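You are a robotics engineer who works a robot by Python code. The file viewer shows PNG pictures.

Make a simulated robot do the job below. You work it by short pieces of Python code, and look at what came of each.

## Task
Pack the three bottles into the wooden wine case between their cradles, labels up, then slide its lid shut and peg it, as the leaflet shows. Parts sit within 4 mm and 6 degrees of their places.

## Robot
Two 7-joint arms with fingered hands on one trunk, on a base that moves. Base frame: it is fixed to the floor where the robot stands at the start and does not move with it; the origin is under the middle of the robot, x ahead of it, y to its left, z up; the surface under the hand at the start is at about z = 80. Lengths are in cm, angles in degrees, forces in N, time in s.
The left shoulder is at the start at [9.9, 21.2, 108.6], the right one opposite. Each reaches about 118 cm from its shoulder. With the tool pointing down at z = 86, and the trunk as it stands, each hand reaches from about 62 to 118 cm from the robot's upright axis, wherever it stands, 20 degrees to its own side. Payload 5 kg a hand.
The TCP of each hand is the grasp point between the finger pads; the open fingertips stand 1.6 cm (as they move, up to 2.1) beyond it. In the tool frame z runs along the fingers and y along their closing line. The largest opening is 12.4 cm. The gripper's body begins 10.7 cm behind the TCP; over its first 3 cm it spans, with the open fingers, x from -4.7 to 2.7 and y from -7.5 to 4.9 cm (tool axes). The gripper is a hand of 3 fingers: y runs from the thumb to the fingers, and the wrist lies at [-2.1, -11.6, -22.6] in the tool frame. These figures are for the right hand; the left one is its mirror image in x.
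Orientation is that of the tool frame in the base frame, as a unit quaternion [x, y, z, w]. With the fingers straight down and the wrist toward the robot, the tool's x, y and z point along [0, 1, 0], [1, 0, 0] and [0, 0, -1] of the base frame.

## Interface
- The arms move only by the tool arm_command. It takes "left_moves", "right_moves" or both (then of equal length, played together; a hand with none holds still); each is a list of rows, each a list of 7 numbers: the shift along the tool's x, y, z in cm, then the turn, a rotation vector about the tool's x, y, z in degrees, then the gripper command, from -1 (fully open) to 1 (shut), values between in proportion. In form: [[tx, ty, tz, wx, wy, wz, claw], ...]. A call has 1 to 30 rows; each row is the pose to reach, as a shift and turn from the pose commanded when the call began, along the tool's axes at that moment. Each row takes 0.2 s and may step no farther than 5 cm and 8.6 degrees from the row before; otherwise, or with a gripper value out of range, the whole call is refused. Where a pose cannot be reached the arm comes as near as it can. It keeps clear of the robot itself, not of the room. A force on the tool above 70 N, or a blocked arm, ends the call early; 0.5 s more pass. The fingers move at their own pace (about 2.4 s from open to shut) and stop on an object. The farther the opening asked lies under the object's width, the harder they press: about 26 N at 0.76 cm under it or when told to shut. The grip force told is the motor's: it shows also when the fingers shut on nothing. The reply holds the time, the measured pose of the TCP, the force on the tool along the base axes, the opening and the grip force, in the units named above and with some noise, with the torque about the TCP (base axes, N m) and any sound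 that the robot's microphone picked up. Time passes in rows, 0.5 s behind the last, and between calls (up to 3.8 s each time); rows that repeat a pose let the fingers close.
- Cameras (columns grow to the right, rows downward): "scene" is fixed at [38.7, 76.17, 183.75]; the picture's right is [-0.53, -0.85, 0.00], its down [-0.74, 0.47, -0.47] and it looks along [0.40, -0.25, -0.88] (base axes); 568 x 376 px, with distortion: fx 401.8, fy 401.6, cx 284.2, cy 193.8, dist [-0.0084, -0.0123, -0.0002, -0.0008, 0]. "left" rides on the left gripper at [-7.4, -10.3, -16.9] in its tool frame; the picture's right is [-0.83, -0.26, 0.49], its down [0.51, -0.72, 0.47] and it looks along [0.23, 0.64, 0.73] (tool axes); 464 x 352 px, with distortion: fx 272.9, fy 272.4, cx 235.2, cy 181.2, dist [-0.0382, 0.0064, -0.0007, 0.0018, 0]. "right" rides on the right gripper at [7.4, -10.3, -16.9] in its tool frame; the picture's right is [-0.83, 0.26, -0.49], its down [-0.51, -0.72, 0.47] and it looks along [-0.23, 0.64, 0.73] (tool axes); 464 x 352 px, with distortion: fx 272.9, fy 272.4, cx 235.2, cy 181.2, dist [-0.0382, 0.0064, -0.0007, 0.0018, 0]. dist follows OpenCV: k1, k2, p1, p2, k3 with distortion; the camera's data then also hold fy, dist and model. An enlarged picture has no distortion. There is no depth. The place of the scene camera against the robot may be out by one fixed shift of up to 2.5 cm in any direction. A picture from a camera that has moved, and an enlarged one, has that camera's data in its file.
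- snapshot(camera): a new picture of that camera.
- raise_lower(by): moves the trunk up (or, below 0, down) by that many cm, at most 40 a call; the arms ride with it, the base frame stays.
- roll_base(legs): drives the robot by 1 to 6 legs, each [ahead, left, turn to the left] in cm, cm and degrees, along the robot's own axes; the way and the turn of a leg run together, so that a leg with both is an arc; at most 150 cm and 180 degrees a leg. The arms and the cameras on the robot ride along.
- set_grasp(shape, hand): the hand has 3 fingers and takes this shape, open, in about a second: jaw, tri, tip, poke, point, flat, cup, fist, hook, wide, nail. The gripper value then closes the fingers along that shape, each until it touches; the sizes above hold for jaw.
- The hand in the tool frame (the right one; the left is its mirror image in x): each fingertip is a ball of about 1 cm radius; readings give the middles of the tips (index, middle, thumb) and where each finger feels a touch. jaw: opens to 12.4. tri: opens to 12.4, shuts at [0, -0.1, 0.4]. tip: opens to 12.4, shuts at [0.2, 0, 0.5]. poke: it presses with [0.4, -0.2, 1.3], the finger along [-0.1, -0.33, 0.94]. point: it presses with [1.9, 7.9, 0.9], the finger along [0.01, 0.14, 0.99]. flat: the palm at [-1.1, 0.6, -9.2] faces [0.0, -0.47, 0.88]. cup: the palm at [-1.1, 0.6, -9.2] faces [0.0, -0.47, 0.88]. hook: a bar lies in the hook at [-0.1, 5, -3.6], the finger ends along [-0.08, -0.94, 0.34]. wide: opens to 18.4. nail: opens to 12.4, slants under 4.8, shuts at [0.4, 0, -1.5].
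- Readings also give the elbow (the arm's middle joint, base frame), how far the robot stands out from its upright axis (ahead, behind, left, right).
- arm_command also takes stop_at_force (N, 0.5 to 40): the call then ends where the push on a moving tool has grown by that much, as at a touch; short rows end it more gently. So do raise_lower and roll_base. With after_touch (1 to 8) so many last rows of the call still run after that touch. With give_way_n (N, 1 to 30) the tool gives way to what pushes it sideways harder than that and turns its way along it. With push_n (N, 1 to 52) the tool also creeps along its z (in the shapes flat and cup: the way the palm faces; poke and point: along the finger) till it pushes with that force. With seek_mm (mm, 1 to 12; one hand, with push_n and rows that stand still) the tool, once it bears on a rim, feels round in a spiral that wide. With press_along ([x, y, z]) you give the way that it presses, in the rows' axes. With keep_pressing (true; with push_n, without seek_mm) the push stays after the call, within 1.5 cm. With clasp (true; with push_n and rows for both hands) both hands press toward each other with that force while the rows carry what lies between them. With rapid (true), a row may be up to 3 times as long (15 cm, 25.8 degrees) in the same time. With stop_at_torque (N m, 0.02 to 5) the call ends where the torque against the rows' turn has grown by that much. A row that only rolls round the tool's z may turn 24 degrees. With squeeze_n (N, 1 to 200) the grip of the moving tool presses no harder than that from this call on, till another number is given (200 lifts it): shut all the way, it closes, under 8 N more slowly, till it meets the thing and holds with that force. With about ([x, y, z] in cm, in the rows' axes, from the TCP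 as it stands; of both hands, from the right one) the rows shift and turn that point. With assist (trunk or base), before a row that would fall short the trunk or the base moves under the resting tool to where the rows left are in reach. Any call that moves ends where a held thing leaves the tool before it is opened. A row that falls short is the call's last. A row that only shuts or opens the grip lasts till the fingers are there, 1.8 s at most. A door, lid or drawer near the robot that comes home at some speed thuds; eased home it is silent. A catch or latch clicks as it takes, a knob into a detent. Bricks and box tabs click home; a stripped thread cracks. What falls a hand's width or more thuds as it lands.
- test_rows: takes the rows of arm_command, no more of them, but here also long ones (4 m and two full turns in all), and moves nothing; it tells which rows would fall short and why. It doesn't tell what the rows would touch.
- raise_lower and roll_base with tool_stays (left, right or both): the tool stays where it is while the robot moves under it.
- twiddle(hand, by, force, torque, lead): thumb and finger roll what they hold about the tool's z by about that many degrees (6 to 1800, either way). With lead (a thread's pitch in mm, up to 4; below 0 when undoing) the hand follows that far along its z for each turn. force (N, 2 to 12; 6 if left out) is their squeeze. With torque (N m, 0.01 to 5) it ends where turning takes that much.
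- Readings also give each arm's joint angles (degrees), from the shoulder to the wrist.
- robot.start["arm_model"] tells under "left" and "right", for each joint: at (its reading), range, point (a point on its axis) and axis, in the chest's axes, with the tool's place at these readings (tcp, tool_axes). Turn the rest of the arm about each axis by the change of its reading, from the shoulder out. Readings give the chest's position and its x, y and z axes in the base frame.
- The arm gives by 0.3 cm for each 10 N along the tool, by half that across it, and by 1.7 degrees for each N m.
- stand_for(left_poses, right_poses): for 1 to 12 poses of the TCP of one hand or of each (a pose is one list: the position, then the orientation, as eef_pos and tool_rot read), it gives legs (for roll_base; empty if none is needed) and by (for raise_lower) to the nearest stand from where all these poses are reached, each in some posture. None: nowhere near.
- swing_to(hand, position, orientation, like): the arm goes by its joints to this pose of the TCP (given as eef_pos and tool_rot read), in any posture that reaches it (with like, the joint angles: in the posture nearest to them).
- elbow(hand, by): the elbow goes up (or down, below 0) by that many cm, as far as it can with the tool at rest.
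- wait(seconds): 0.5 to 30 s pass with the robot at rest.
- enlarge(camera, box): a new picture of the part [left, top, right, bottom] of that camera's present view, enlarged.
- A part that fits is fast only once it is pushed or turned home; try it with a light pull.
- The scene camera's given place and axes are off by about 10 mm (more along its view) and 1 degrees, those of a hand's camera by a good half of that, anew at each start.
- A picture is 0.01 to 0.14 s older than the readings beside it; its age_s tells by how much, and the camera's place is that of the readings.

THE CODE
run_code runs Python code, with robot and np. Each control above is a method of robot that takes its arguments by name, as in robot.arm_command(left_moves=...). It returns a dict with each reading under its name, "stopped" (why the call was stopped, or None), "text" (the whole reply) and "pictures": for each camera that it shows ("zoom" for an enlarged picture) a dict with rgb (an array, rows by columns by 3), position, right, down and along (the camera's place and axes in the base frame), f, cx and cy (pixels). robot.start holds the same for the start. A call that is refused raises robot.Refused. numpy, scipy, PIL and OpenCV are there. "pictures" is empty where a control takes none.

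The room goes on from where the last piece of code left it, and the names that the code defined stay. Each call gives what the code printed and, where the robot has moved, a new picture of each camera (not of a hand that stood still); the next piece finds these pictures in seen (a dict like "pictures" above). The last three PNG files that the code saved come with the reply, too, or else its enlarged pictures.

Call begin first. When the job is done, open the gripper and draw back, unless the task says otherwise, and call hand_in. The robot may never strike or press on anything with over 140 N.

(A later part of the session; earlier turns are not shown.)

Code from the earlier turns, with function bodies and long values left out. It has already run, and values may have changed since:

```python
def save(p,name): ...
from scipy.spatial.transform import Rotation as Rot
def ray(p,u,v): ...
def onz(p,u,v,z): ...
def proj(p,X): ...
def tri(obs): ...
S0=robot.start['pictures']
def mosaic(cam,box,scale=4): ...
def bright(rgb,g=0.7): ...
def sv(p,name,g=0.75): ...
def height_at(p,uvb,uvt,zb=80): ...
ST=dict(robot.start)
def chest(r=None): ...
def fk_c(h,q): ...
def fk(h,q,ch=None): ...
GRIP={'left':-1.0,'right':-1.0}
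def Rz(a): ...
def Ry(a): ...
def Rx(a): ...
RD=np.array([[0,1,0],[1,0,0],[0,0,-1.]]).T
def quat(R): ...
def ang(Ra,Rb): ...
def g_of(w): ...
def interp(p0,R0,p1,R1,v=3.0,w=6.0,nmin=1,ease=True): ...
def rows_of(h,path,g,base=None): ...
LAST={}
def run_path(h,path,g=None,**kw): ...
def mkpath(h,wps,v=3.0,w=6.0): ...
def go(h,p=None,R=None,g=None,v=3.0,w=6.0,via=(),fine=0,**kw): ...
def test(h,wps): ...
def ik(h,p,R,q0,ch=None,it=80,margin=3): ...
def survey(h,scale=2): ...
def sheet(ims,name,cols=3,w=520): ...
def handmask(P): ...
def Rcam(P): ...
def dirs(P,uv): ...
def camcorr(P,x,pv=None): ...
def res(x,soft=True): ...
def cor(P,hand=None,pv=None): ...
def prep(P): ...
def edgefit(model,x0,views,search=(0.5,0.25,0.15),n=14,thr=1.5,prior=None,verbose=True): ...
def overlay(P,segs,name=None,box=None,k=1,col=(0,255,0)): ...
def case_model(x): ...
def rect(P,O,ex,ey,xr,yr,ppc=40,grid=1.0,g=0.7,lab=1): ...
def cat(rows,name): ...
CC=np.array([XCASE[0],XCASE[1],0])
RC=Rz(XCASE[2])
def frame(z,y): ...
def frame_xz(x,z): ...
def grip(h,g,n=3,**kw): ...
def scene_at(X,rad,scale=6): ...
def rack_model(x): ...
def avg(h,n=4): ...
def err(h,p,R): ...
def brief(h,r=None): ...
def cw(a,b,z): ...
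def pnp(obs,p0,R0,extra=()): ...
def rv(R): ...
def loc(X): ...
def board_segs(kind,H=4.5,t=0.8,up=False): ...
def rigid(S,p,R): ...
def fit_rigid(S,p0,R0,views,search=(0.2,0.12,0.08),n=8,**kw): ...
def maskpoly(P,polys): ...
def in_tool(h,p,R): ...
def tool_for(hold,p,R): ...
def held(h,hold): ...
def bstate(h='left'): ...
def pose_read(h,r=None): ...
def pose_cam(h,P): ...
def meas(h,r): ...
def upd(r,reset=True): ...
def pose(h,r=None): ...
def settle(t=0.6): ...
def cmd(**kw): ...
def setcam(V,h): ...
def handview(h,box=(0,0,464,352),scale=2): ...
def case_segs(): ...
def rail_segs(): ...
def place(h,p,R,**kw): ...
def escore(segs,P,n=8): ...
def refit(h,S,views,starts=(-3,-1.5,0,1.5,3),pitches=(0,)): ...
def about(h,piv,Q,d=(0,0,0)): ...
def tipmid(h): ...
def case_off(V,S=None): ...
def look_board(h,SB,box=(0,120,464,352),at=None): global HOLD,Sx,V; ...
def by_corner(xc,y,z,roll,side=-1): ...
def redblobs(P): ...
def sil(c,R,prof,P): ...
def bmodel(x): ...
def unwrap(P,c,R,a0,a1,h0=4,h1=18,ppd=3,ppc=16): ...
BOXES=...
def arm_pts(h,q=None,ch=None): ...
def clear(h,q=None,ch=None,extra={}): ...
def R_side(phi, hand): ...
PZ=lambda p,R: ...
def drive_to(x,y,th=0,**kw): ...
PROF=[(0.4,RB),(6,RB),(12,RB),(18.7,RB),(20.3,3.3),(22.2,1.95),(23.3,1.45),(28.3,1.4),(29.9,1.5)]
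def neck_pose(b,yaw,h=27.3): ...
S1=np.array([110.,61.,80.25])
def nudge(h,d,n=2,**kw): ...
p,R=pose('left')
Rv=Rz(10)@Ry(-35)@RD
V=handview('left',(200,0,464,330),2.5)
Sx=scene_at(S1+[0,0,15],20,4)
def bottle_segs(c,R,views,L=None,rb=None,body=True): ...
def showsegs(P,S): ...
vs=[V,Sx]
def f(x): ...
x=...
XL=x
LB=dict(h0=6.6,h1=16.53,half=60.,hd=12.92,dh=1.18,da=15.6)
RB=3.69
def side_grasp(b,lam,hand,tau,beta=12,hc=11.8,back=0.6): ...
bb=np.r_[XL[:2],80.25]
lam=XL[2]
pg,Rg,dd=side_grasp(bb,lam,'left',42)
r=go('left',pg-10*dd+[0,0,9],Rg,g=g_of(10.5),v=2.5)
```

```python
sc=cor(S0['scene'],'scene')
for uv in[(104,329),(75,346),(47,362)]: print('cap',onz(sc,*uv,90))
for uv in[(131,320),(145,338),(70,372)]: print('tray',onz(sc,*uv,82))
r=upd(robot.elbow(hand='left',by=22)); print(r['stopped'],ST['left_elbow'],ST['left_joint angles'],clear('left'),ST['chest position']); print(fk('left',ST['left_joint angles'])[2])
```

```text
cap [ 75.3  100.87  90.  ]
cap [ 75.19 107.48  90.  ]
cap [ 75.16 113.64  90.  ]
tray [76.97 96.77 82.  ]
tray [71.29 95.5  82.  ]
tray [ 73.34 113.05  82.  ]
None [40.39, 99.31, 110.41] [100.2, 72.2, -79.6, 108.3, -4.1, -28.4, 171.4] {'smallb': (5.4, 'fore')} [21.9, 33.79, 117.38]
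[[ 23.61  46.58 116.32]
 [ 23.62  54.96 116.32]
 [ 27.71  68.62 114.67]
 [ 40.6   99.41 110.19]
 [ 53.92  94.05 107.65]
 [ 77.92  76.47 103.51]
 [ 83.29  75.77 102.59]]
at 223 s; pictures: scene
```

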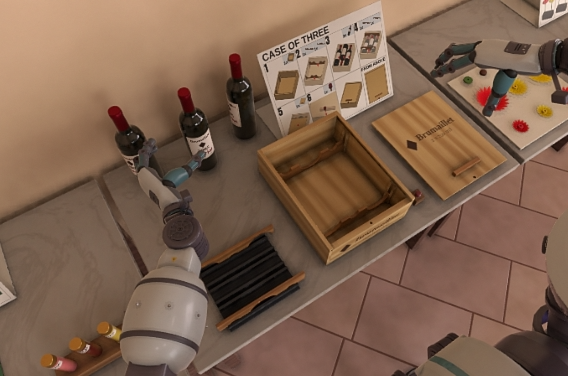

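```python
BOXES['smallb']=((69,95,80),(79,118,91))
r=go('left',pg-7*dd+[0,0,4],Rg,v=1.5,stop_at_force=5); print(brief('left'),clear('left'),ST['left_elbow']); assert not r['stopped']
assert min([v[0] for v in clear('left').values()]+[9])>5
r=go('left',pg-6*dd,Rg,v=1.5,stop_at_force=5); print(brief('left'),clear('left'),ST['left_elbow']); assert not r['stopped']
V=handview('left',(130,100,464,352),2); overlay(V,showsegs(V,bottle_segs(bb,Rz(lam),[V])),'a.png');
```

```text
left p=[104.3   66.46  96.09] z=[ 0.69 -0.7  -0.21] y=[ 0.71  0.7  -0.  ] F=[-0.4, 0.7, 0.0] T=[0.0, -0.02, 0.01] open=10.57 gf=0.1 q=[86.5, 65.9, -67.5, 103.7, -7.7, -28.0, 168.8] touch=None stop=None {'rack': (7.4, 'fore'), 'smallb': (7.2, 'fore')} [43.1, 97.06, 104.74]
left p=[105.    65.71  92.13] z=[ 0.69 -0.69 -0.21] y=[0.71 0.7  0.  ] F=[0.7, 0.1, -0.5] T=[-0.01, 0.04, 0.0] open=10.57 gf=0.0 q=[76.4, 61.5, -57.3, 100.9, -9.7, -26.7, 164.1] touch=None stop=None {'table': (7.6, 'fore'), 'rack': (2.8, 'fore'), 'smallb': (5.3, 'fore')} [42.99, 95.38, 100.04]
at 228 s; pictures: scene, left, a.png
```

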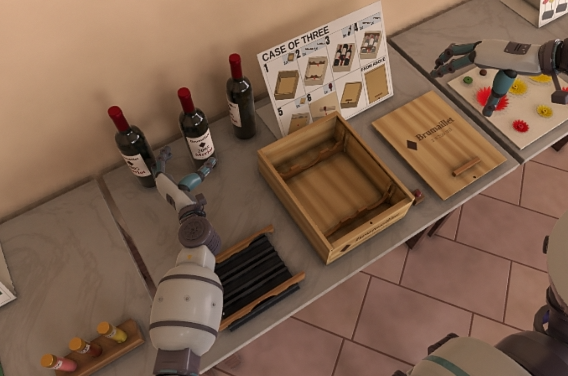

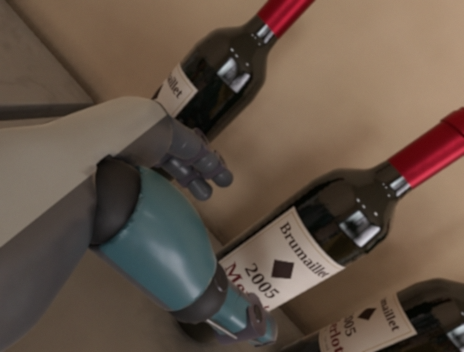

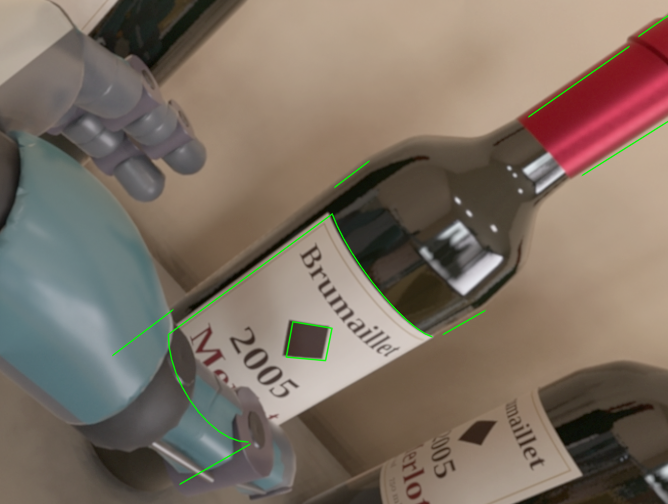

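```python
def fit_bottle(c,R,views,search=(0.3,0.15,0.08),prior=(1,1,1,4,4,10),body=True,piv=11.8):
    def ps(x):
        R2=R@Rot.from_rotvec(np.radians(x[3:])).as_matrix(); return c+R@(x[:3]+[0,0,piv])-R2@[0,0,piv],R2
    x=edgefit(lambda x:bottle_segs(*ps(x),views,body=body),np.zeros(6),views,search=search,n=6,thr=4,prior=prior)
    return ps(x)
r=go('left',pg-[0.03,0.07,0],Rg,v=0.8,stop_at_force=4); print(brief('left'),clear('left')); assert not r['stopped']
r=grip('left',g_of(7.9),3); print(brief('left'))
r=grip('left',1.0,4,squeeze_n=200); print(brief('left'),ST['left_fingertips'])
HOLD=in_tool('left',bb,Rz(lam))
p,R=pose('left')
r=go('left',p+[0,0,1.7],R,v=0.3); r=settle(1.0); print(brief('left'),ST['left_fingertips'])
V=handview('left',(130,100,464,352),2); overlay(V,showsegs(V,bottle_segs(*held('left',HOLD),[V])),'a.png');
```

```text
left p=[109.1   61.3   92.11] z=[ 0.69 -0.7  -0.21] y=[0.71 0.7  0.  ] F=[0.1, -0.1, 0.2] T=[0.04, 0.06, 0.0] open=10.57 gf=0.1 q=[72.4, 51.2, -46.9, 96.4, -0.8, -28.4, 146.2] touch=None stop=None {'table': (5.1, 'elbow'), 'rack': (0.5, 'fore'), 'smallb': (5.8, 'elbow')}
left p=[109.08  61.29  92.1 ] z=[ 0.69 -0.7  -0.21] y=[0.71 0.7  0.  ] F=[0.04, 0.01, -0.12] T=[0.02, 0.03, 0.0] open=7.88 gf=0.0 q=[72.4, 51.2, -46.9, 96.4, -0.9, -28.3, 146.3] touch=None stop=None
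left p=[109.07  61.3   92.1 ] z=[ 0.69 -0.7  -0.21] y=[0.71 0.7  0.  ] F=[0.4, 1.0, 0.05] T=[0.01, 0.0, -0.07] open=6.11 gf=26.1 q=[72.4, 51.3, -47.0, 96.4, -0.7, -28.2, 146.2] touch=[[-0.94, 3.59, 0.46], [1.52, 3.58, 0.75], [-0.05, -3.39, 0.61]] stop=None [[-0.93, 4.21, 0.53], [1.56, 4.16, 0.45], [0.05, -4.11, 0.44]]
left p=[109.2   61.4   93.91] z=[ 0.69 -0.69 -0.21] y=[0.71 0.7  0.  ] F=[-0.04, 0.05, -12.19] T=[0.09, 0.06, 0.03] open=5.92 gf=26.1 q=[73.6, 51.9, -46.9, 97.6, 1.5, -29.6, 145.1] touch=[[-0.84, 3.45, 0.5], [1.63, 3.42, 0.71], [-0.02, -3.5, 0.64]] stop=None [[-0.76, 4.1, 0.46], [1.63, 4.06, 0.45], [0.04, -4.19, 0.35]]
at 238 s; pictures: scene, left, a.png
```

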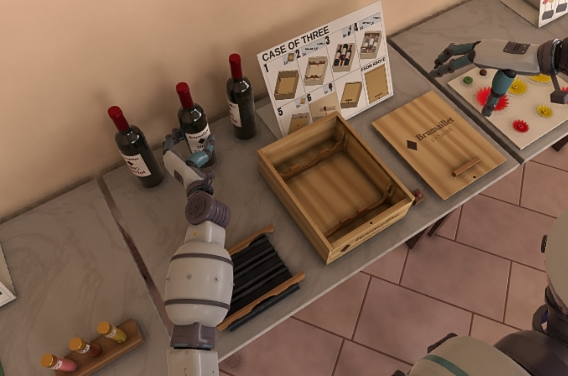

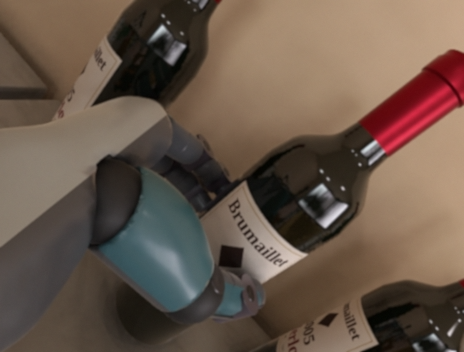

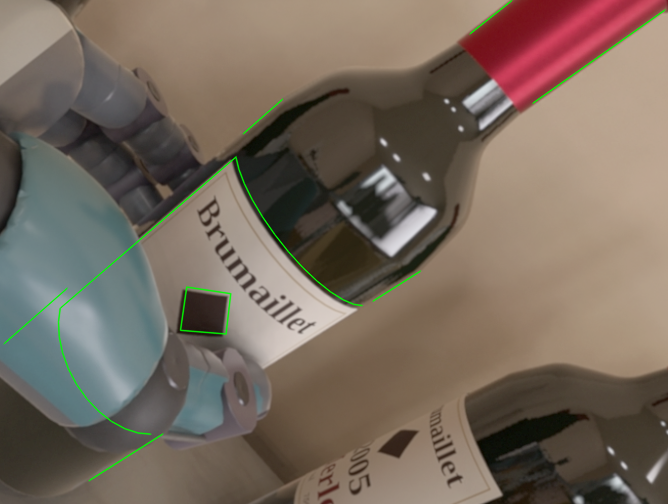

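```python
RBF=RC@np.array([[0,0,1],[0,-1,0],[1,0,0.]]).T   # bottle lying, label up, neck away
def bpose(com,R,hc=11.8): return np.array(com,float)-R@[0,0,hc],R
def tp(com,R): return tool_for(HOLD,*bpose(com,R))
pb,Rb=held('left',HOLD); com=pb+Rb@[0,0,11.8]
R45=Ry(45)@Rb
wps=[tp(com+[0,0,7],Rb),tp((100,62,104),Rb),tp((94,62,103),R45),tp((88,60,102),RBF),tp(cw(-3.2,-8,100),RBF),tp(cw(-3.2,-8,85.5),RBF)]
print(test('left',wps))
r=go('left',*wps[2],via=wps[:2],v=1.5,w=4); print(brief('left'),clear('left'),ST['left_elbow'])
def ft(h,n=8):
    F=[];T=[]
    for i in range(n): r=settle(0.5); F.append(r[h+'_mean force']); T.append(r[h+'_ft_torque'])
    return np.mean(F,0),np.mean(T,0)
def com_off(h):
    F,T=ft(h); pt,Rt=pose(h); d=np.cross(F,T)/(F@F)*100
    pb,Rb=held(h,HOLD); ax=Rb[:,2]; hh=((pt+d-pb)[:2]@ax[:2])/(ax[:2]@ax[:2])
    print('F',F,'T',T,'horizontal lever',d,'CoM height on bottle',round(hh,2))
com_off('left')
V=handview('left',(130,100,464,352),2); overlay(V,showsegs(V,bottle_segs(*held('left',HOLD),[V])),'a.png');
```

```text
every row is in reach
left fingertips at the last pose, as now bent (base frame): [[78.6, 30.3, 83.0], [76.2, 30.7, 83.4], [77.8, 24.4, 88.8]]
left p=[ 93.47  62.53 103.56] z=[ 0.35 -0.69 -0.63] y=[ 0.5   0.71 -0.5 ] F=[0.6, 0.2, -11.8] T=[0.09, -0.02, 0.0] open=5.89 gf=25.8 q=[97.5, 65.0, -52.2, 113.2, 67.6, -76.6, 122.8] touch=[[-0.79, 3.52, 0.56], [1.62, 3.5, 0.74], [-0.02, -3.4, 0.61]] stop=None {} [45.17, 97.13, 109.07]
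F [ -0.08   0.01 -12.19] T [0.08 0.01 0.01] horizontal lever [ 0.04 -0.67 -0.  ] CoM height on bottle 11.09
at 249 s; pictures: scene, left, a.png
```

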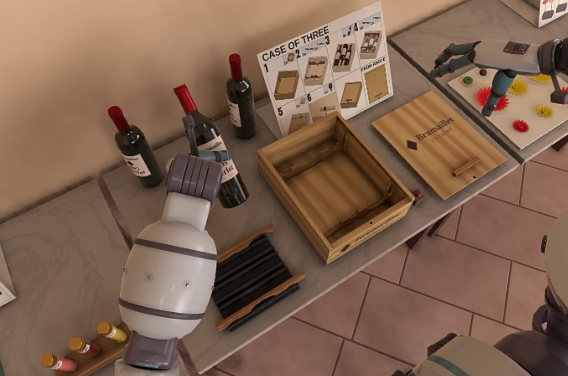

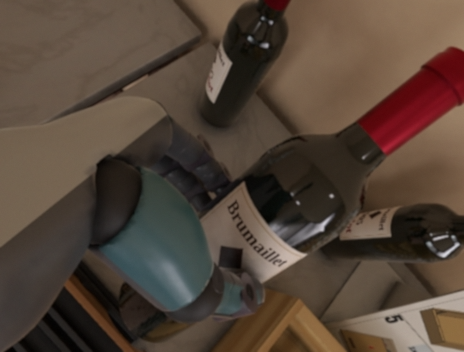

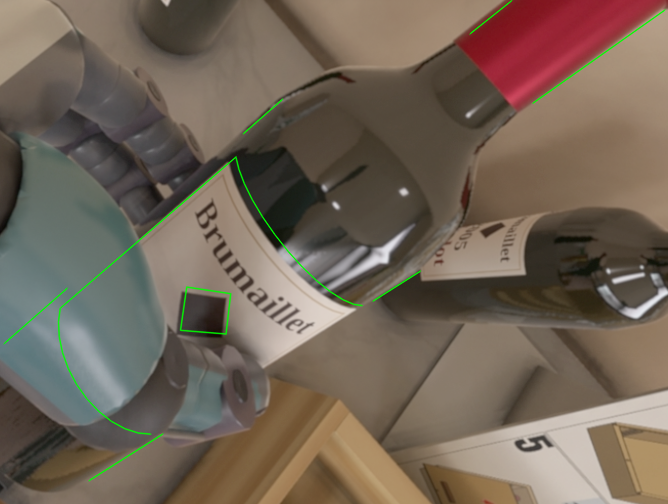

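```python
r=go('left',*tp((88,60,101),RBF),v=1.5,w=4); print(brief('left'),clear('left'),ST['left_elbow']); com_off('left')
assert ST['left_opening']>5.5
r=go('left',*tp(cw(-3.2,-7,97.5),RBF),via=[tp((80,50,99),RBF)],v=1.5,w=4); print(brief('left'),clear('left'),ST['left_elbow'])
V=handview('left',(0,0,464,352),2.2); Sx=scene_at(cw(0,-4,92),24,4)
cat([[overlay(P,showsegs(P,bottle_segs(*held('left',HOLD),[P]))) for P in(V,Sx)]],'a.png')
```

```text
left p=[ 87.9   60.48 101.87] z=[-0.2  -0.66 -0.73] y=[-0.    0.74 -0.67] F=[0.7, 0.3, -12.1] T=[0.03, -0.06, 0.0] open=5.85 gf=25.7 q=[115.3, 52.9, -68.4, 93.2, 96.7, -110.5, 124.8] touch=[[-0.9, 3.59, 0.5], [1.5, 3.46, 0.7], [-0.2, -3.17, 0.63]] stop=None {} [55.26, 91.13, 114.04]
F [  0.14   0.04 -12.11] T [ 0.09 -0.09 -0.01] horizontal lever [-0.77 -0.73 -0.01] CoM height on bottle 11.07
left p=[78.05 28.8  98.26] z=[-0.21 -0.66 -0.72] y=[-0.    0.74 -0.67] F=[-0.1, -0.5, -11.6] T=[0.1, -0.05, -0.01] open=5.81 gf=26.3 q=[119.1, 31.4, -79.2, 107.2, 101.0, -97.3, 159.7] touch=[[-0.79, 3.63, 0.47], [1.52, 3.43, 0.65], [-0.06, -3.05, 0.64]] stop=None {} [66.16, 76.81, 115.58]
at 264 s; pictures: scene, left, a.png
```

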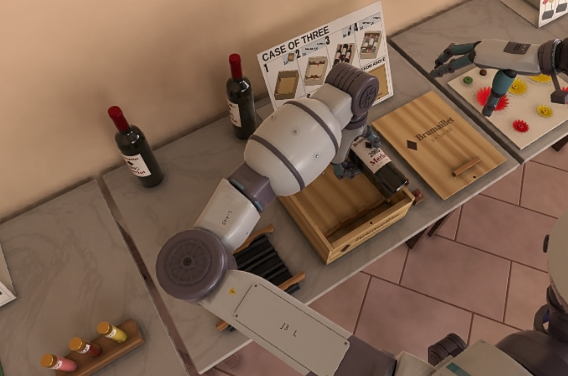

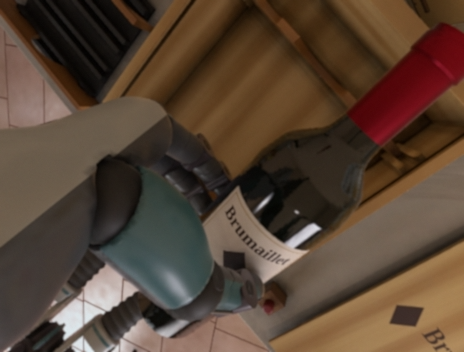

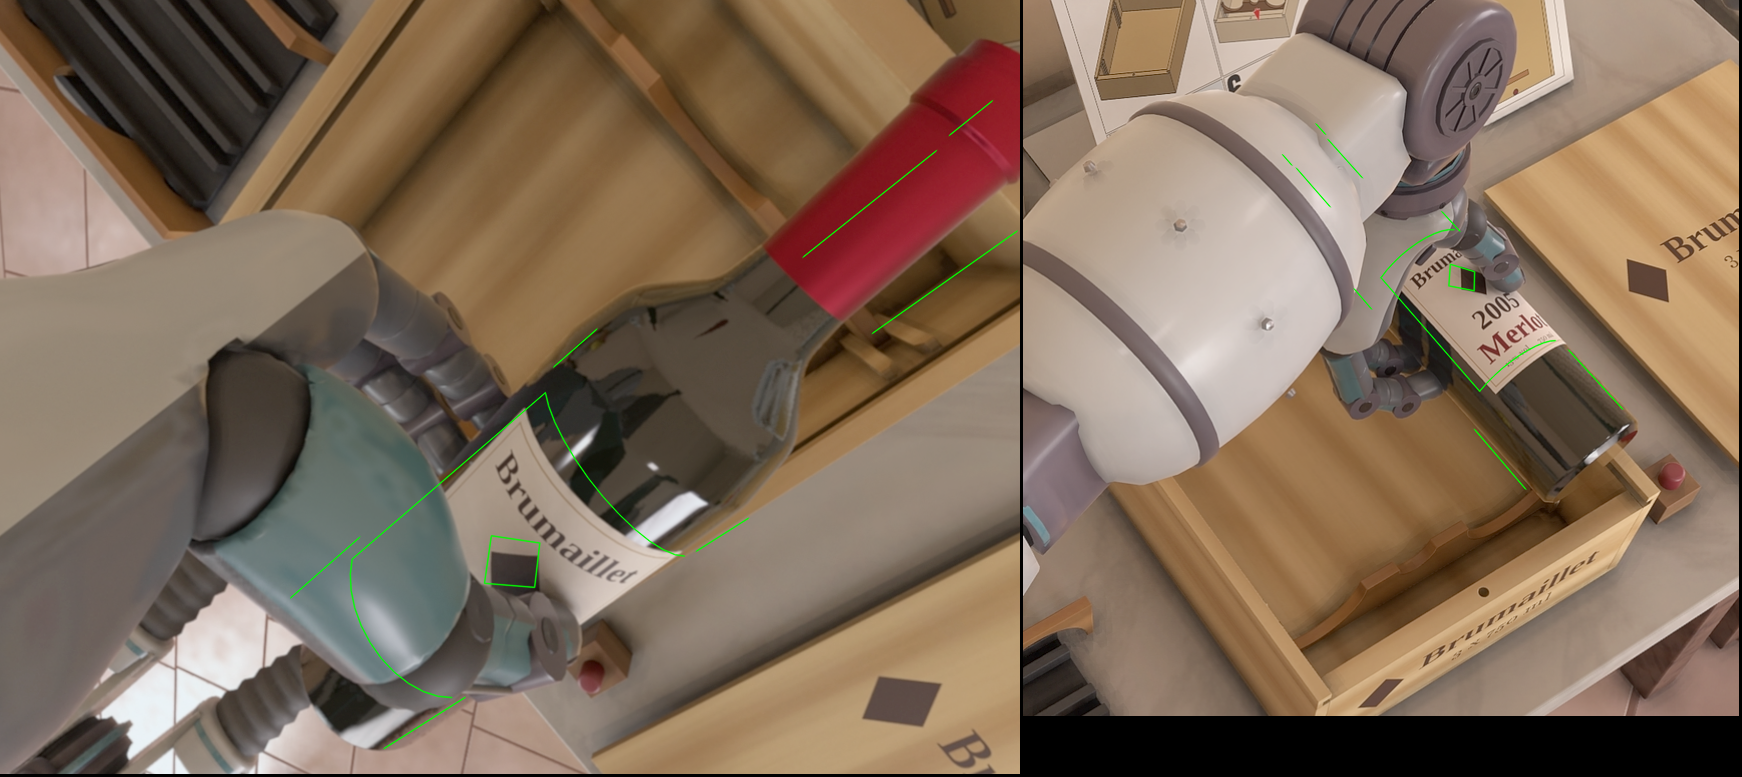

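```python
def bp(a,h,r=None): r=r or RB; return (r*np.cos(np.radians(a)),r*np.sin(np.radians(a)),h)
pb,Rb=held('left',HOLD)
print([ (a,h,proj(V,pb+Rb@bp(a,h))[0],proj(Sx,pb+Rb@bp(a,h))[0]) for a,h in((60,16.53),(-60,16.53),(0,14.1),(15.6,12.92),(-15.6,12.92),(0,11.74),(60,6.6),(-60,6.6))])
obs=[(V,bp(-60,16.53),(524,408)),(V,bp(0,14.1),(539,557)),(V,bp(-15.6,12.92),(492,551)),(V,bp(0,11.74),(486,593)),(Sx,bp(-60,6.6),(1497-1023,393)),(Sx,bp(0,14.1),(1461-1023,265)),(Sx,bp(0,11.74),(1487-1023,294)),(Sx,bp(-15.6,12.92),(1461-1023,289)),(V,(0,0,29.9),(1005,108)),(V,(0,0,24.1),(806,280))]
pb,Rb,e,rs=pnp(obs,pb,Rb); print(loc(pb),rv(RBF.T@Rb),rs.T)
maskpoly(V,[[(0,300),(300,200),(380,250),(470,290),(515,395),(450,480),(480,590),(580,610),(570,690),(400,720),(0,774)]])
maskpoly(Sx,[[(0,100),(290,0),(490,0),(490,170),(440,200),(505,270),(490,295),(440,240),(380,270),(380,330),(430,385),(330,425),(0,560)]])
pb,Rb=fit_bottle(pb,Rb,[V,Sx]); HOLD=in_tool('left',pb,Rb)
def botstate(h,RT=None):
    p,R=held(h,HOLD); RT=RBF if RT is None else RT
    return f"base={loc(p)} tip={loc(p+R@[0,0,29.95])} rot(base axes)={rv(R@RT.T)} F={LAST['r'].get(h+'_mean force',ST[h+'_force'])} T={ST[h+'_ft_torque']} open={ST[h+'_opening']} touch={LAST['r'].get(h+'_touch')}"
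print(botstate('left'), 'axis in tool',HOLD[0]+HOLD[1]@[0,0,11.5])
cat([[overlay(P,showsegs(P,bottle_segs(pb,Rb,[P]))) for P in(V,Sx)]],'a.png')
```

```text
[(60, 16.53, array([684.21, 555.67]), array([438.62, 233.23])), (-60, 16.53, array([544.99, 392.23]), array([357.52, 277.26])), (0, 14.1, array([539.31, 542.53]), array([426.85, 263.79])), (15.6, 12.92, array([534.13, 586.91]), array([451.17, 271.2 ])), (-15.6, 12.92, array([490.88, 535.26]), array([425.43, 285.4 ])), (0, 11.74, array([484.03, 582.84]), array([450.69, 290.27])), (60, 6.6, array([464.19, 695.17]), array([539.11, 343.02])), (-60, 6.6, array([351.7 , 558.66]), array([456.24, 390.78]))]
[-15.12  -7.83  96.67] [3.96 2.18 8.03] [[ 2.82  0.14 -1.31  3.63 -3.22 -2.45 -2.87 -1.98  0.14 -4.96]
 [-0.84  0.17  2.8   5.11  0.22  2.81  0.08 -0.21 -0.53  5.72]]
n 219 med 0.17 x [-0.06  0.17  0.27  2.02  3.79  0.55]
base=[-14.75  -8.26  95.77] tip=[14.88 -5.54 99.15] rot(base axes)=[ 8.73 -6.01  5.71] F=[-0.1, -0.5, -11.6] T=[0.1, -0.05, -0.01] open=5.81 touch=[[-0.79, 3.63, 0.47], [1.52, 3.43, 0.65], [-0.06, -3.05, 0.64]] axis in tool [0.07 0.3  1.38]
at 264 s; pictures: a.png
```

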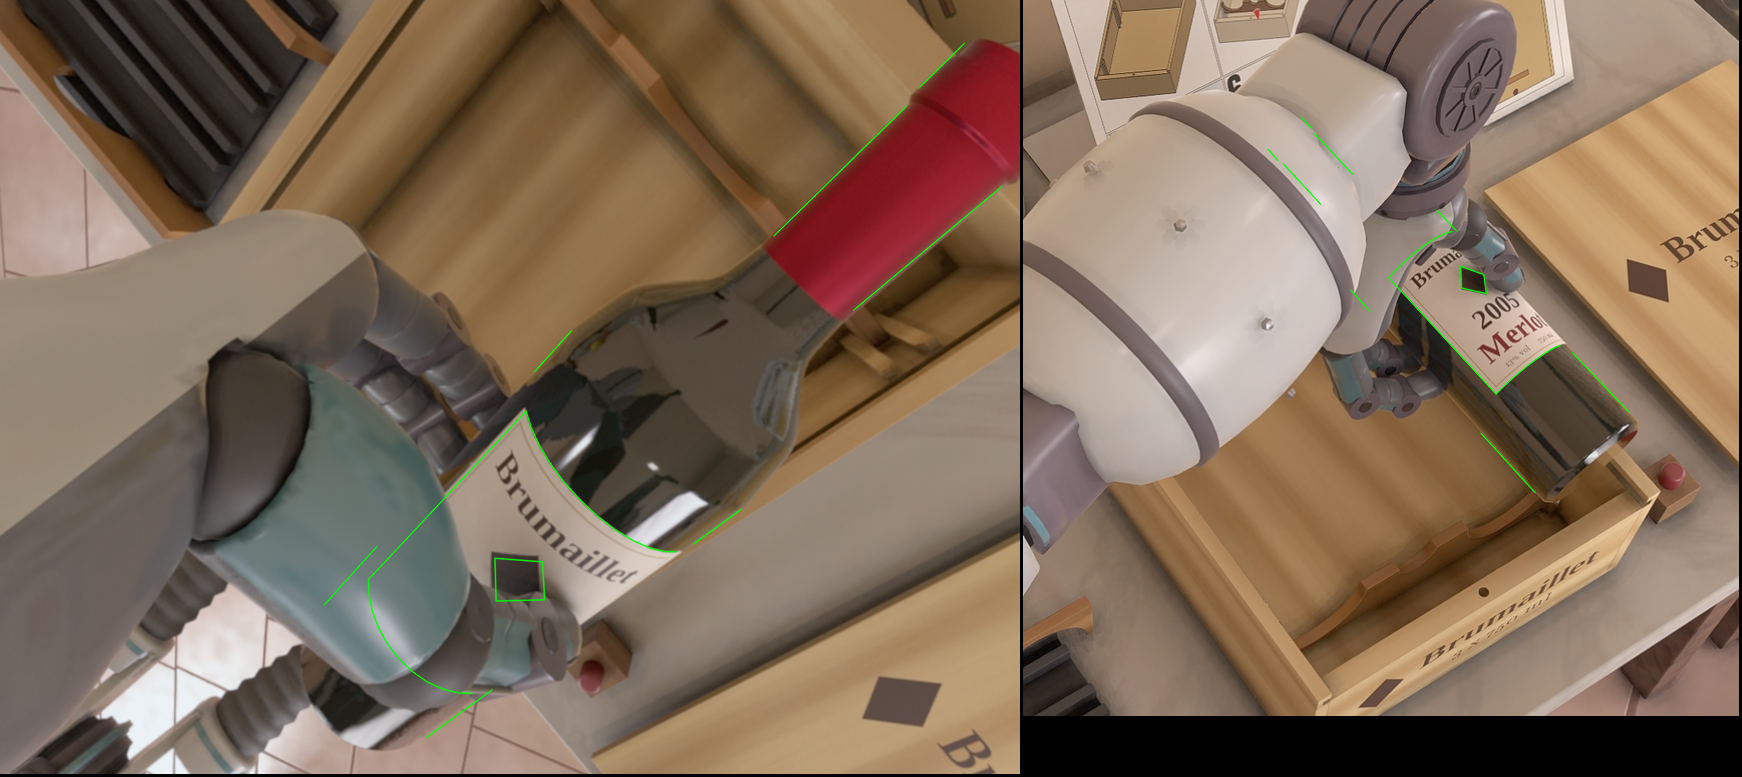

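```python
def bplace(h,y,z,x=0,R=None,**kw):
    R=RBF if R is None else R
    pt,Rt=tool_for(HOLD,cw(x,y,z)-R@[0,0,14.97],R); r=go(h,pt,Rt,**kw); print(botstate(h,R)); return r
r=bplace('left',-7.6,95.8,v=1,w=3); print(clear('left'),ST['left_joint angles'])
V=handview('left',(100,0,464,352),2.2); Sx=scene_at(cw(0,-6,92),20,5)
HMV=np.array([(0,300),(300,200),(380,250),(470,290),(515,395),(450,480),(480,590),(580,610),(570,690),(400,720),(0,774)])-[220,0]
maskpoly(V,[HMV]); dx=case_off(V,case_segs()[[0,1,2,3,4,5]]); 
pb,Rb=fit_bottle(*held('left',HOLD),[V,Sx],search=(0.25,0.12,0.08)); HOLD=in_tool('left',pb,Rb); print(botstate('left'))
cat([[overlay(P,showsegs(P,bottle_segs(pb,Rb,[P]))+rigid(case_segs(),CC,RC)) for P in(V,Sx)]],'a.png')
```

```text
base=[-15.02  -7.65  95.96] tip=[14.93 -7.62 95.91] rot(base axes)=[-0.15  0.1   0.06] F=[0.2, -0.9, -11.3] T=[0.15, -0.09, -0.02] open=5.81 touch=[[-0.89, 3.71, 0.55], [1.47, 3.52, 0.77], [-0.12, -3.05, 0.58]]
{} [115.2, 32.9, -77.2, 103.6, 106.2, -93.9, 148.4]
n 42 med 0.93 x [ 0.    0.15 -0.1 ]
n 275 med 0.33 x [-0.06 -0.01 -0.13  0.59 -0.86 -0.08]
base=[-15.15  -7.76  96.07] tip=[14.79 -7.42 95.57] rot(base axes)=[-0.24  0.96  0.65] F=[0.2, -0.9, -11.3] T=[0.15, -0.09, -0.02] open=5.81 touch=[[-0.89, 3.71, 0.55], [1.47, 3.52, 0.77], [-0.12, -3.05, 0.58]]
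at 266 s; pictures: scene, left, a.png
```

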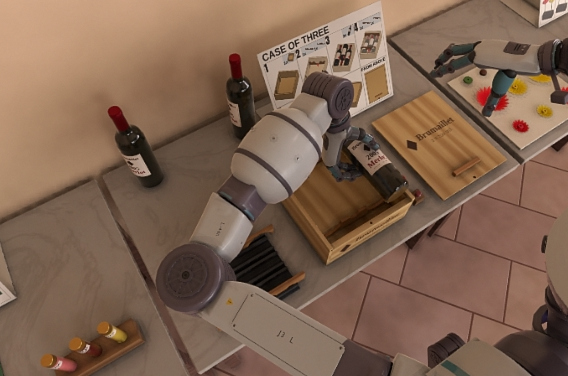

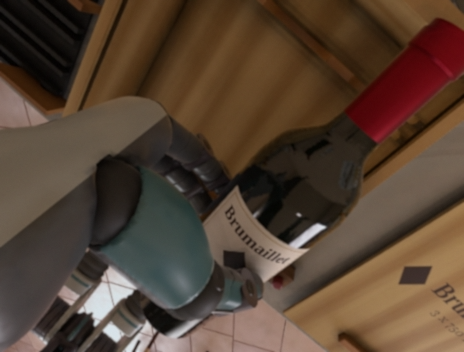

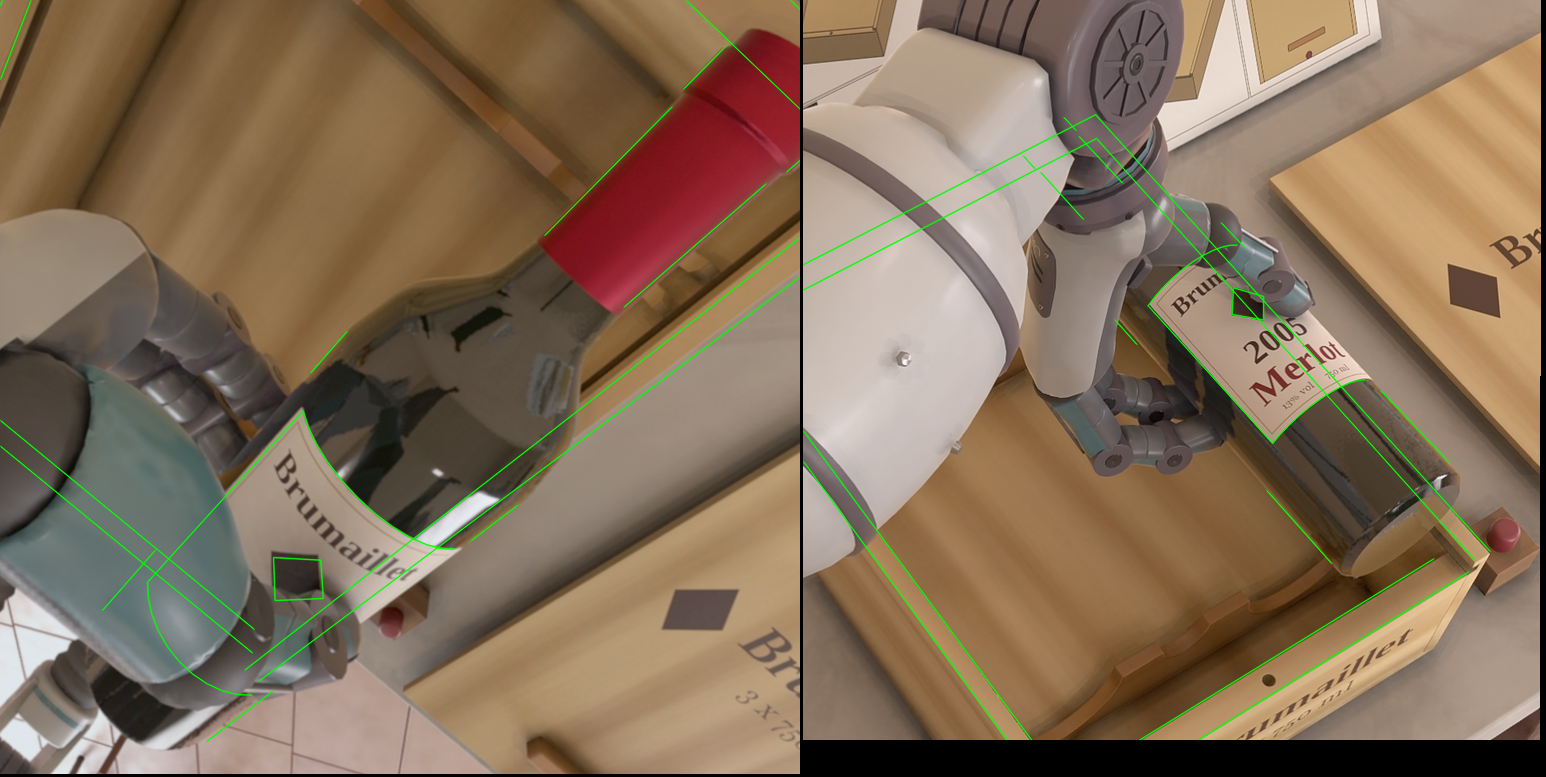

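```python
r=bplace('left',-7.6,93.2,x=0.05,v=0.5,w=1,stop_at_force=4); assert not r['stopped']
r=bplace('left',-7.65,87.8,x=0.05,v=0.4,w=1,stop_at_force=4); print(clear('left'))
V=handview('left',(100,0,464,352),2.2); Sx=scene_at(cw(-2,-6,88),18,5.5); maskpoly(V,[HMV])
pb,Rb=fit_bottle(*held('left',HOLD),[V,Sx],search=(0.25,0.12,0.08)); HOLD=in_tool('left',pb,Rb); print(botstate('left'))
cat([[overlay(P,showsegs(P,bottle_segs(pb,Rb,[P]))+rigid(board_segs('sls')[[0,1,2,3]],cw(10.36,0,85.55),RC)) for P in(V,Sx)]],'a.png')
```

```text
base=[-15.01  -7.56  93.21] tip=[14.94 -7.53 93.13] rot(base axes)=[0.07 0.14 0.06] F=[-0.6, 0.8, -12.4] T=[0.11, -0.09, 0.0] open=5.79 touch=[[-0.82, 3.74, 0.49], [1.48, 3.54, 0.66], [-0.14, -3.04, 0.61]]
base=[-14.94  -7.69  87.77] tip=[15.01 -7.7  87.89] rot(base axes)=[ 0.08 -0.23 -0.02] F=[0.3, -0.7, -12.5] T=[0.1, -0.1, -0.01] open=5.79 touch=[[-0.76, 3.61, 0.54], [1.54, 3.51, 0.67], [-0.08, -2.99, 0.54]]
{}
n 272 med 0.41 x [ 0.03  0.02  0.    0.23  0.71 -0.07]
base=[-14.93  -7.76  87.65] tip=[15.01 -7.65 88.14] rot(base axes)=[ 0.02 -0.94  0.21] F=[0.3, -0.7, -12.5] T=[0.1, -0.1, -0.01] open=5.79 touch=[[-0.76, 3.61, 0.54], [1.54, 3.51, 0.67], [-0.08, -2.99, 0.54]]
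at 271 s; pictures: scene, left, a.png
```

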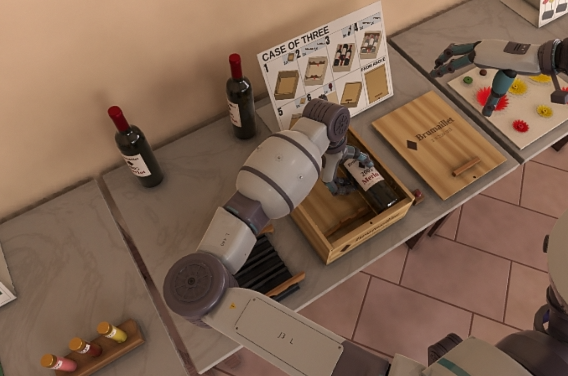

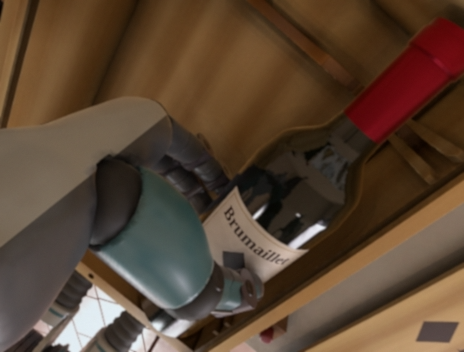

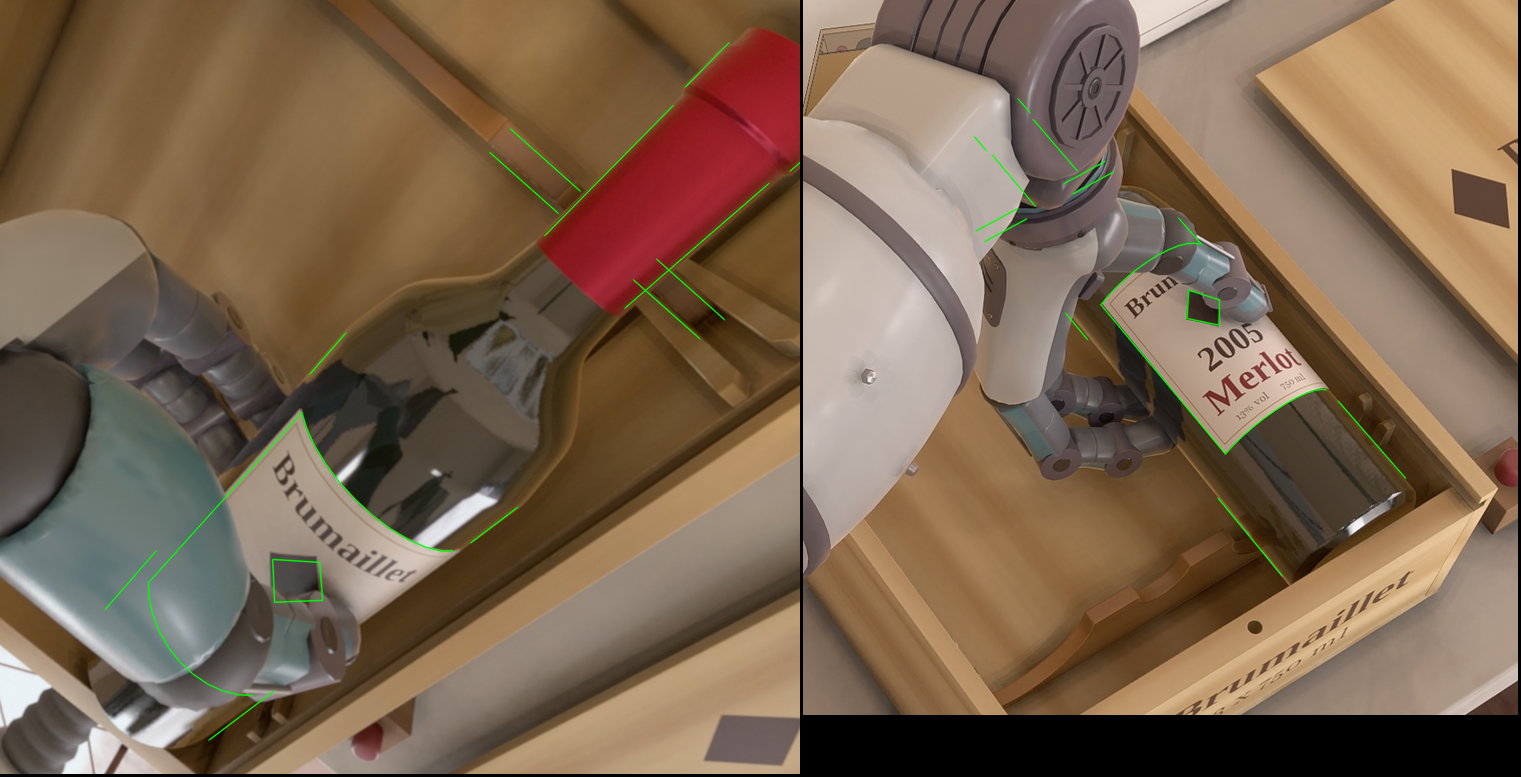

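```python
r=bplace('left',-7.95,86.4,x=0.03,v=0.25,w=0.5,stop_at_force=4)
r=bplace('left',-8.0,85.25,x=0.03,v=0.15,w=0.5,stop_at_force=9)
r=settle(0.6); print(botstate('left'))
```

```text
base=[-14.93  -7.93  86.39] tip=[15.02 -7.84 86.3 ] rot(base axes)=[0.07 0.17 0.17] F=[-0.1, 0.5, -11.6] T=[0.11, -0.09, 0.01] open=5.79 touch=[[-0.86, 3.58, 0.48], [1.5, 3.52, 0.75], [-0.03, -3.0, 0.55]]
base=[-14.87  -7.92  85.28] tip=[15.08 -8.08 85.39] rot(base axes)=[-0.09 -0.21 -0.32] F=[0.3, 0.3, -11.3] T=[0.09, -0.08, -0.03] open=5.79 touch=[[-0.87, 3.66, 0.48], [1.5, 3.57, 0.63], [-0.04, -3.13, 0.54]]
base=[-14.87  -7.92  85.28] tip=[15.08 -8.08 85.39] rot(base axes)=[-0.09 -0.21 -0.32] F=[0.14, -0.04, -11.4] T=[0.13, -0.07, 0.0] open=5.79 touch=[[-0.88, 3.62, 0.48], [1.45, 3.54, 0.73], [-0.01, -3.04, 0.51]]
at 276 s; pictures: scene, left
```

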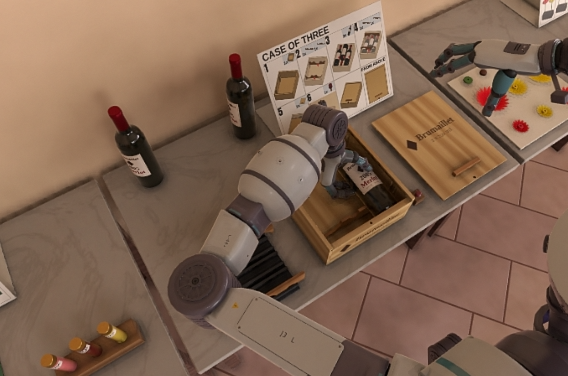

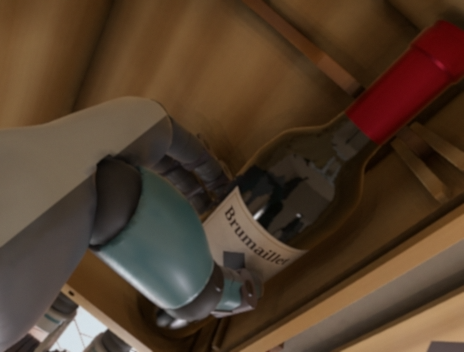

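```python
for i in range(4):
    r=nudge('left',[0,0,-0.15]); print(botstate('left'))
    if r['left_mean force'][2]>-3.5: break
V=handview('left',(100,0,464,352),2.2); Sx=scene_at(cw(-2,-6,88),18,5.5); maskpoly(V,[HMV])
pb,Rb=fit_bottle(*held('left',HOLD),[V,Sx],search=(0.25,0.12,0.08)); HOLD=in_tool('left',pb,Rb); print(botstate('left'))
cat([[overlay(P,showsegs(P,bottle_segs(pb,Rb,[P]))) for P in(V,Sx)]],'a.png')
```

```text
base=[-14.84  -7.9   85.2 ] tip=[15.11 -8.04 85.23] rot(base axes)=[-0.06 -0.07 -0.27] F=[0.45, -0.02, -9.62] T=[0.1, 0.09, 0.03] open=5.8 touch=[[-0.72, 3.62, 0.44], [1.46, 3.49, 0.68], [-0.14, -3.03, 0.56]]
base=[-14.8   -7.94  85.08] tip=[15.15 -7.99 85.02] rot(base axes)=[-0.1   0.12 -0.09] F=[0.86, 0.74, -5.49] T=[0.02, 0.15, 0.09] open=5.8 touch=[[-0.75, 3.64, 0.55], [1.49, 3.4, 0.7], [-0.1, -3.08, 0.63]]
base=[-14.79  -7.92  85.02] tip=[15.16 -7.99 84.88] rot(base axes)=[-0.13  0.26 -0.13] F=[1.77, 0.03, -4.53] T=[0.01, 0.12, 0.11] open=5.79 touch=[[-0.8, 3.6, 0.52], [1.46, 3.39, 0.63], [-0.05, -3.15, 0.66]]
base=[-14.83  -7.95  85.03] tip=[15.12 -7.91 84.88] rot(base axes)=[-0.11  0.3   0.08] F=[2.85, 0.87, -1.61] T=[0.03, 0.17, 0.09] open=5.8 touch=[[-0.8, 3.47, 0.48], [1.5, 3.45, 0.68], [-0.13, -3.13, 0.54]]
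n 283 med 0.37 x [ 0.09  0.08  0.04 -0.37 -0.94  0.04]
base=[-14.79  -7.95  85.32] tip=[15.15 -8.1  84.67] rot(base axes)=[-0.08  1.24 -0.29] F=[2.85, 0.87, -1.61] T=[0.03, 0.17, 0.09] open=5.8 touch=[[-0.8, 3.47, 0.48], [1.5, 3.45, 0.68], [-0.13, -3.13, 0.54]]
at 280 s; pictures: scene, left, a.png
```

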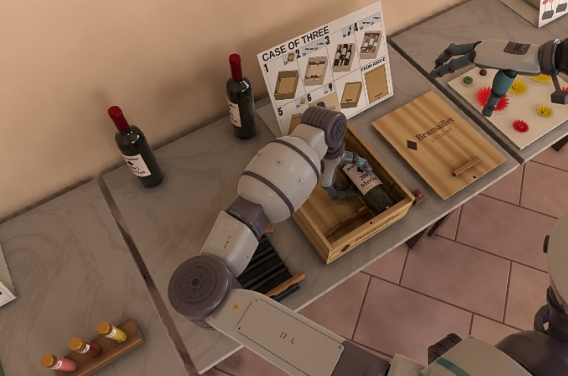

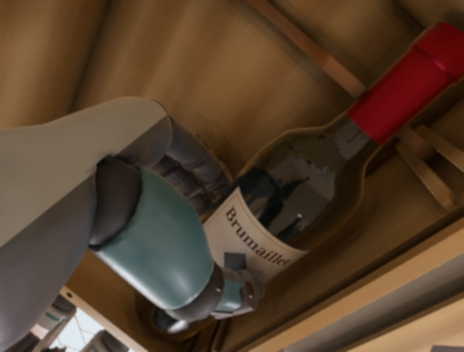

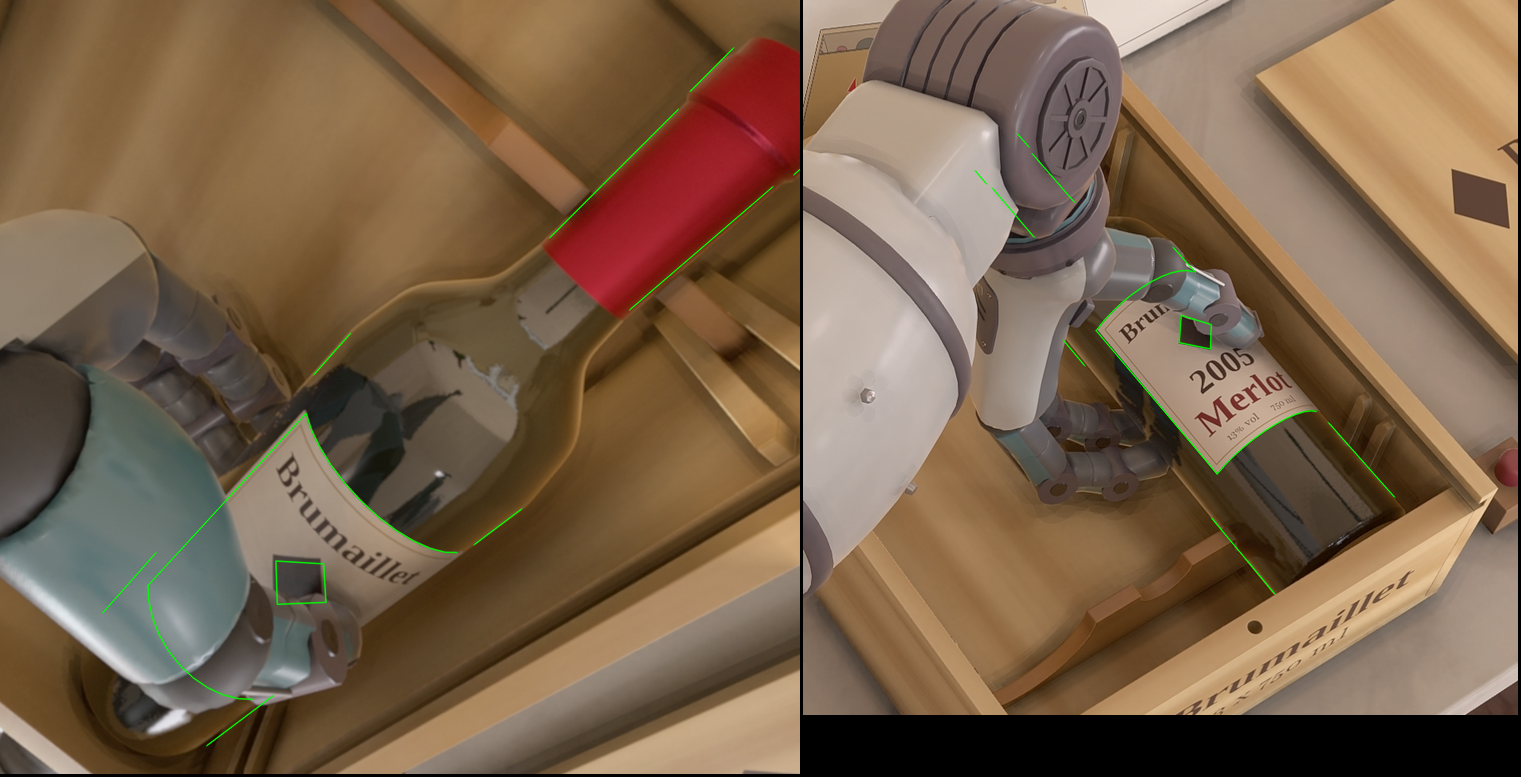

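```python
def release_tilted(h):
    p,R=pose(h); z=R[:,2]
    path=[(p+[0,0,0.1],R)]*3+[(p+[0,0,0.15]-z*0.25,R),(p+[0,0,0.15]-z*0.5,R),(p+[0,0,0.15]-z*0.8,R),(p+[0,0,0.15]-z*1.1,R),(p+[0,0,0.15]-z*1.5,R),(p+[0,0,0.15]-z*1.5,R)]
    gs=[g_of(w) for w in(7.0,7.0,7.0,7.6,7.6,7.6,8.2,8.2,8.2)]
    r=cmd(**{h+'_moves':rows_of(h,path,gs)}); GRIP[h]=gs[-1]; print(brief(h)); return r
r=release_tilted('left')
p,R=pose('left')
r=go('left',p-R[:,2]*2.0+[0,0,13],R,via=[(p-R[:,2]*1.0+[0,0,0.6],R),(p-R[:,2]*1.3+[0,0,4],R)],v=1.0,stop_at_force=5); print(brief('left')); assert not r['stopped']
V=handview('left',(150,0,464,352),2.2); sv(V,'a.png')
```

```text
left p=[78.85 29.33 86.88] z=[-0.36 -0.73 -0.59] y=[-0.    0.63 -0.78] F=[-1.0, 0.0, 1.1] T=[0.02, 0.0, -0.01] open=8.29 gf=0.1 q=[107.9, 33.4, -80.4, 101.7, 98.7, -89.5, 142.9] touch=None stop=None
left p=[ 79.62  30.46 100.95] z=[-0.36 -0.73 -0.59] y=[ 0.    0.63 -0.78] F=[0.6, -0.7, -0.4] T=[-0.02, -0.03, -0.02] open=8.29 gf=0.0 q=[117.3, 33.5, -75.2, 101.0, 108.4, -97.7, 145.7] touch=None stop=None
at 289 s; pictures: scene, left, a.png
```

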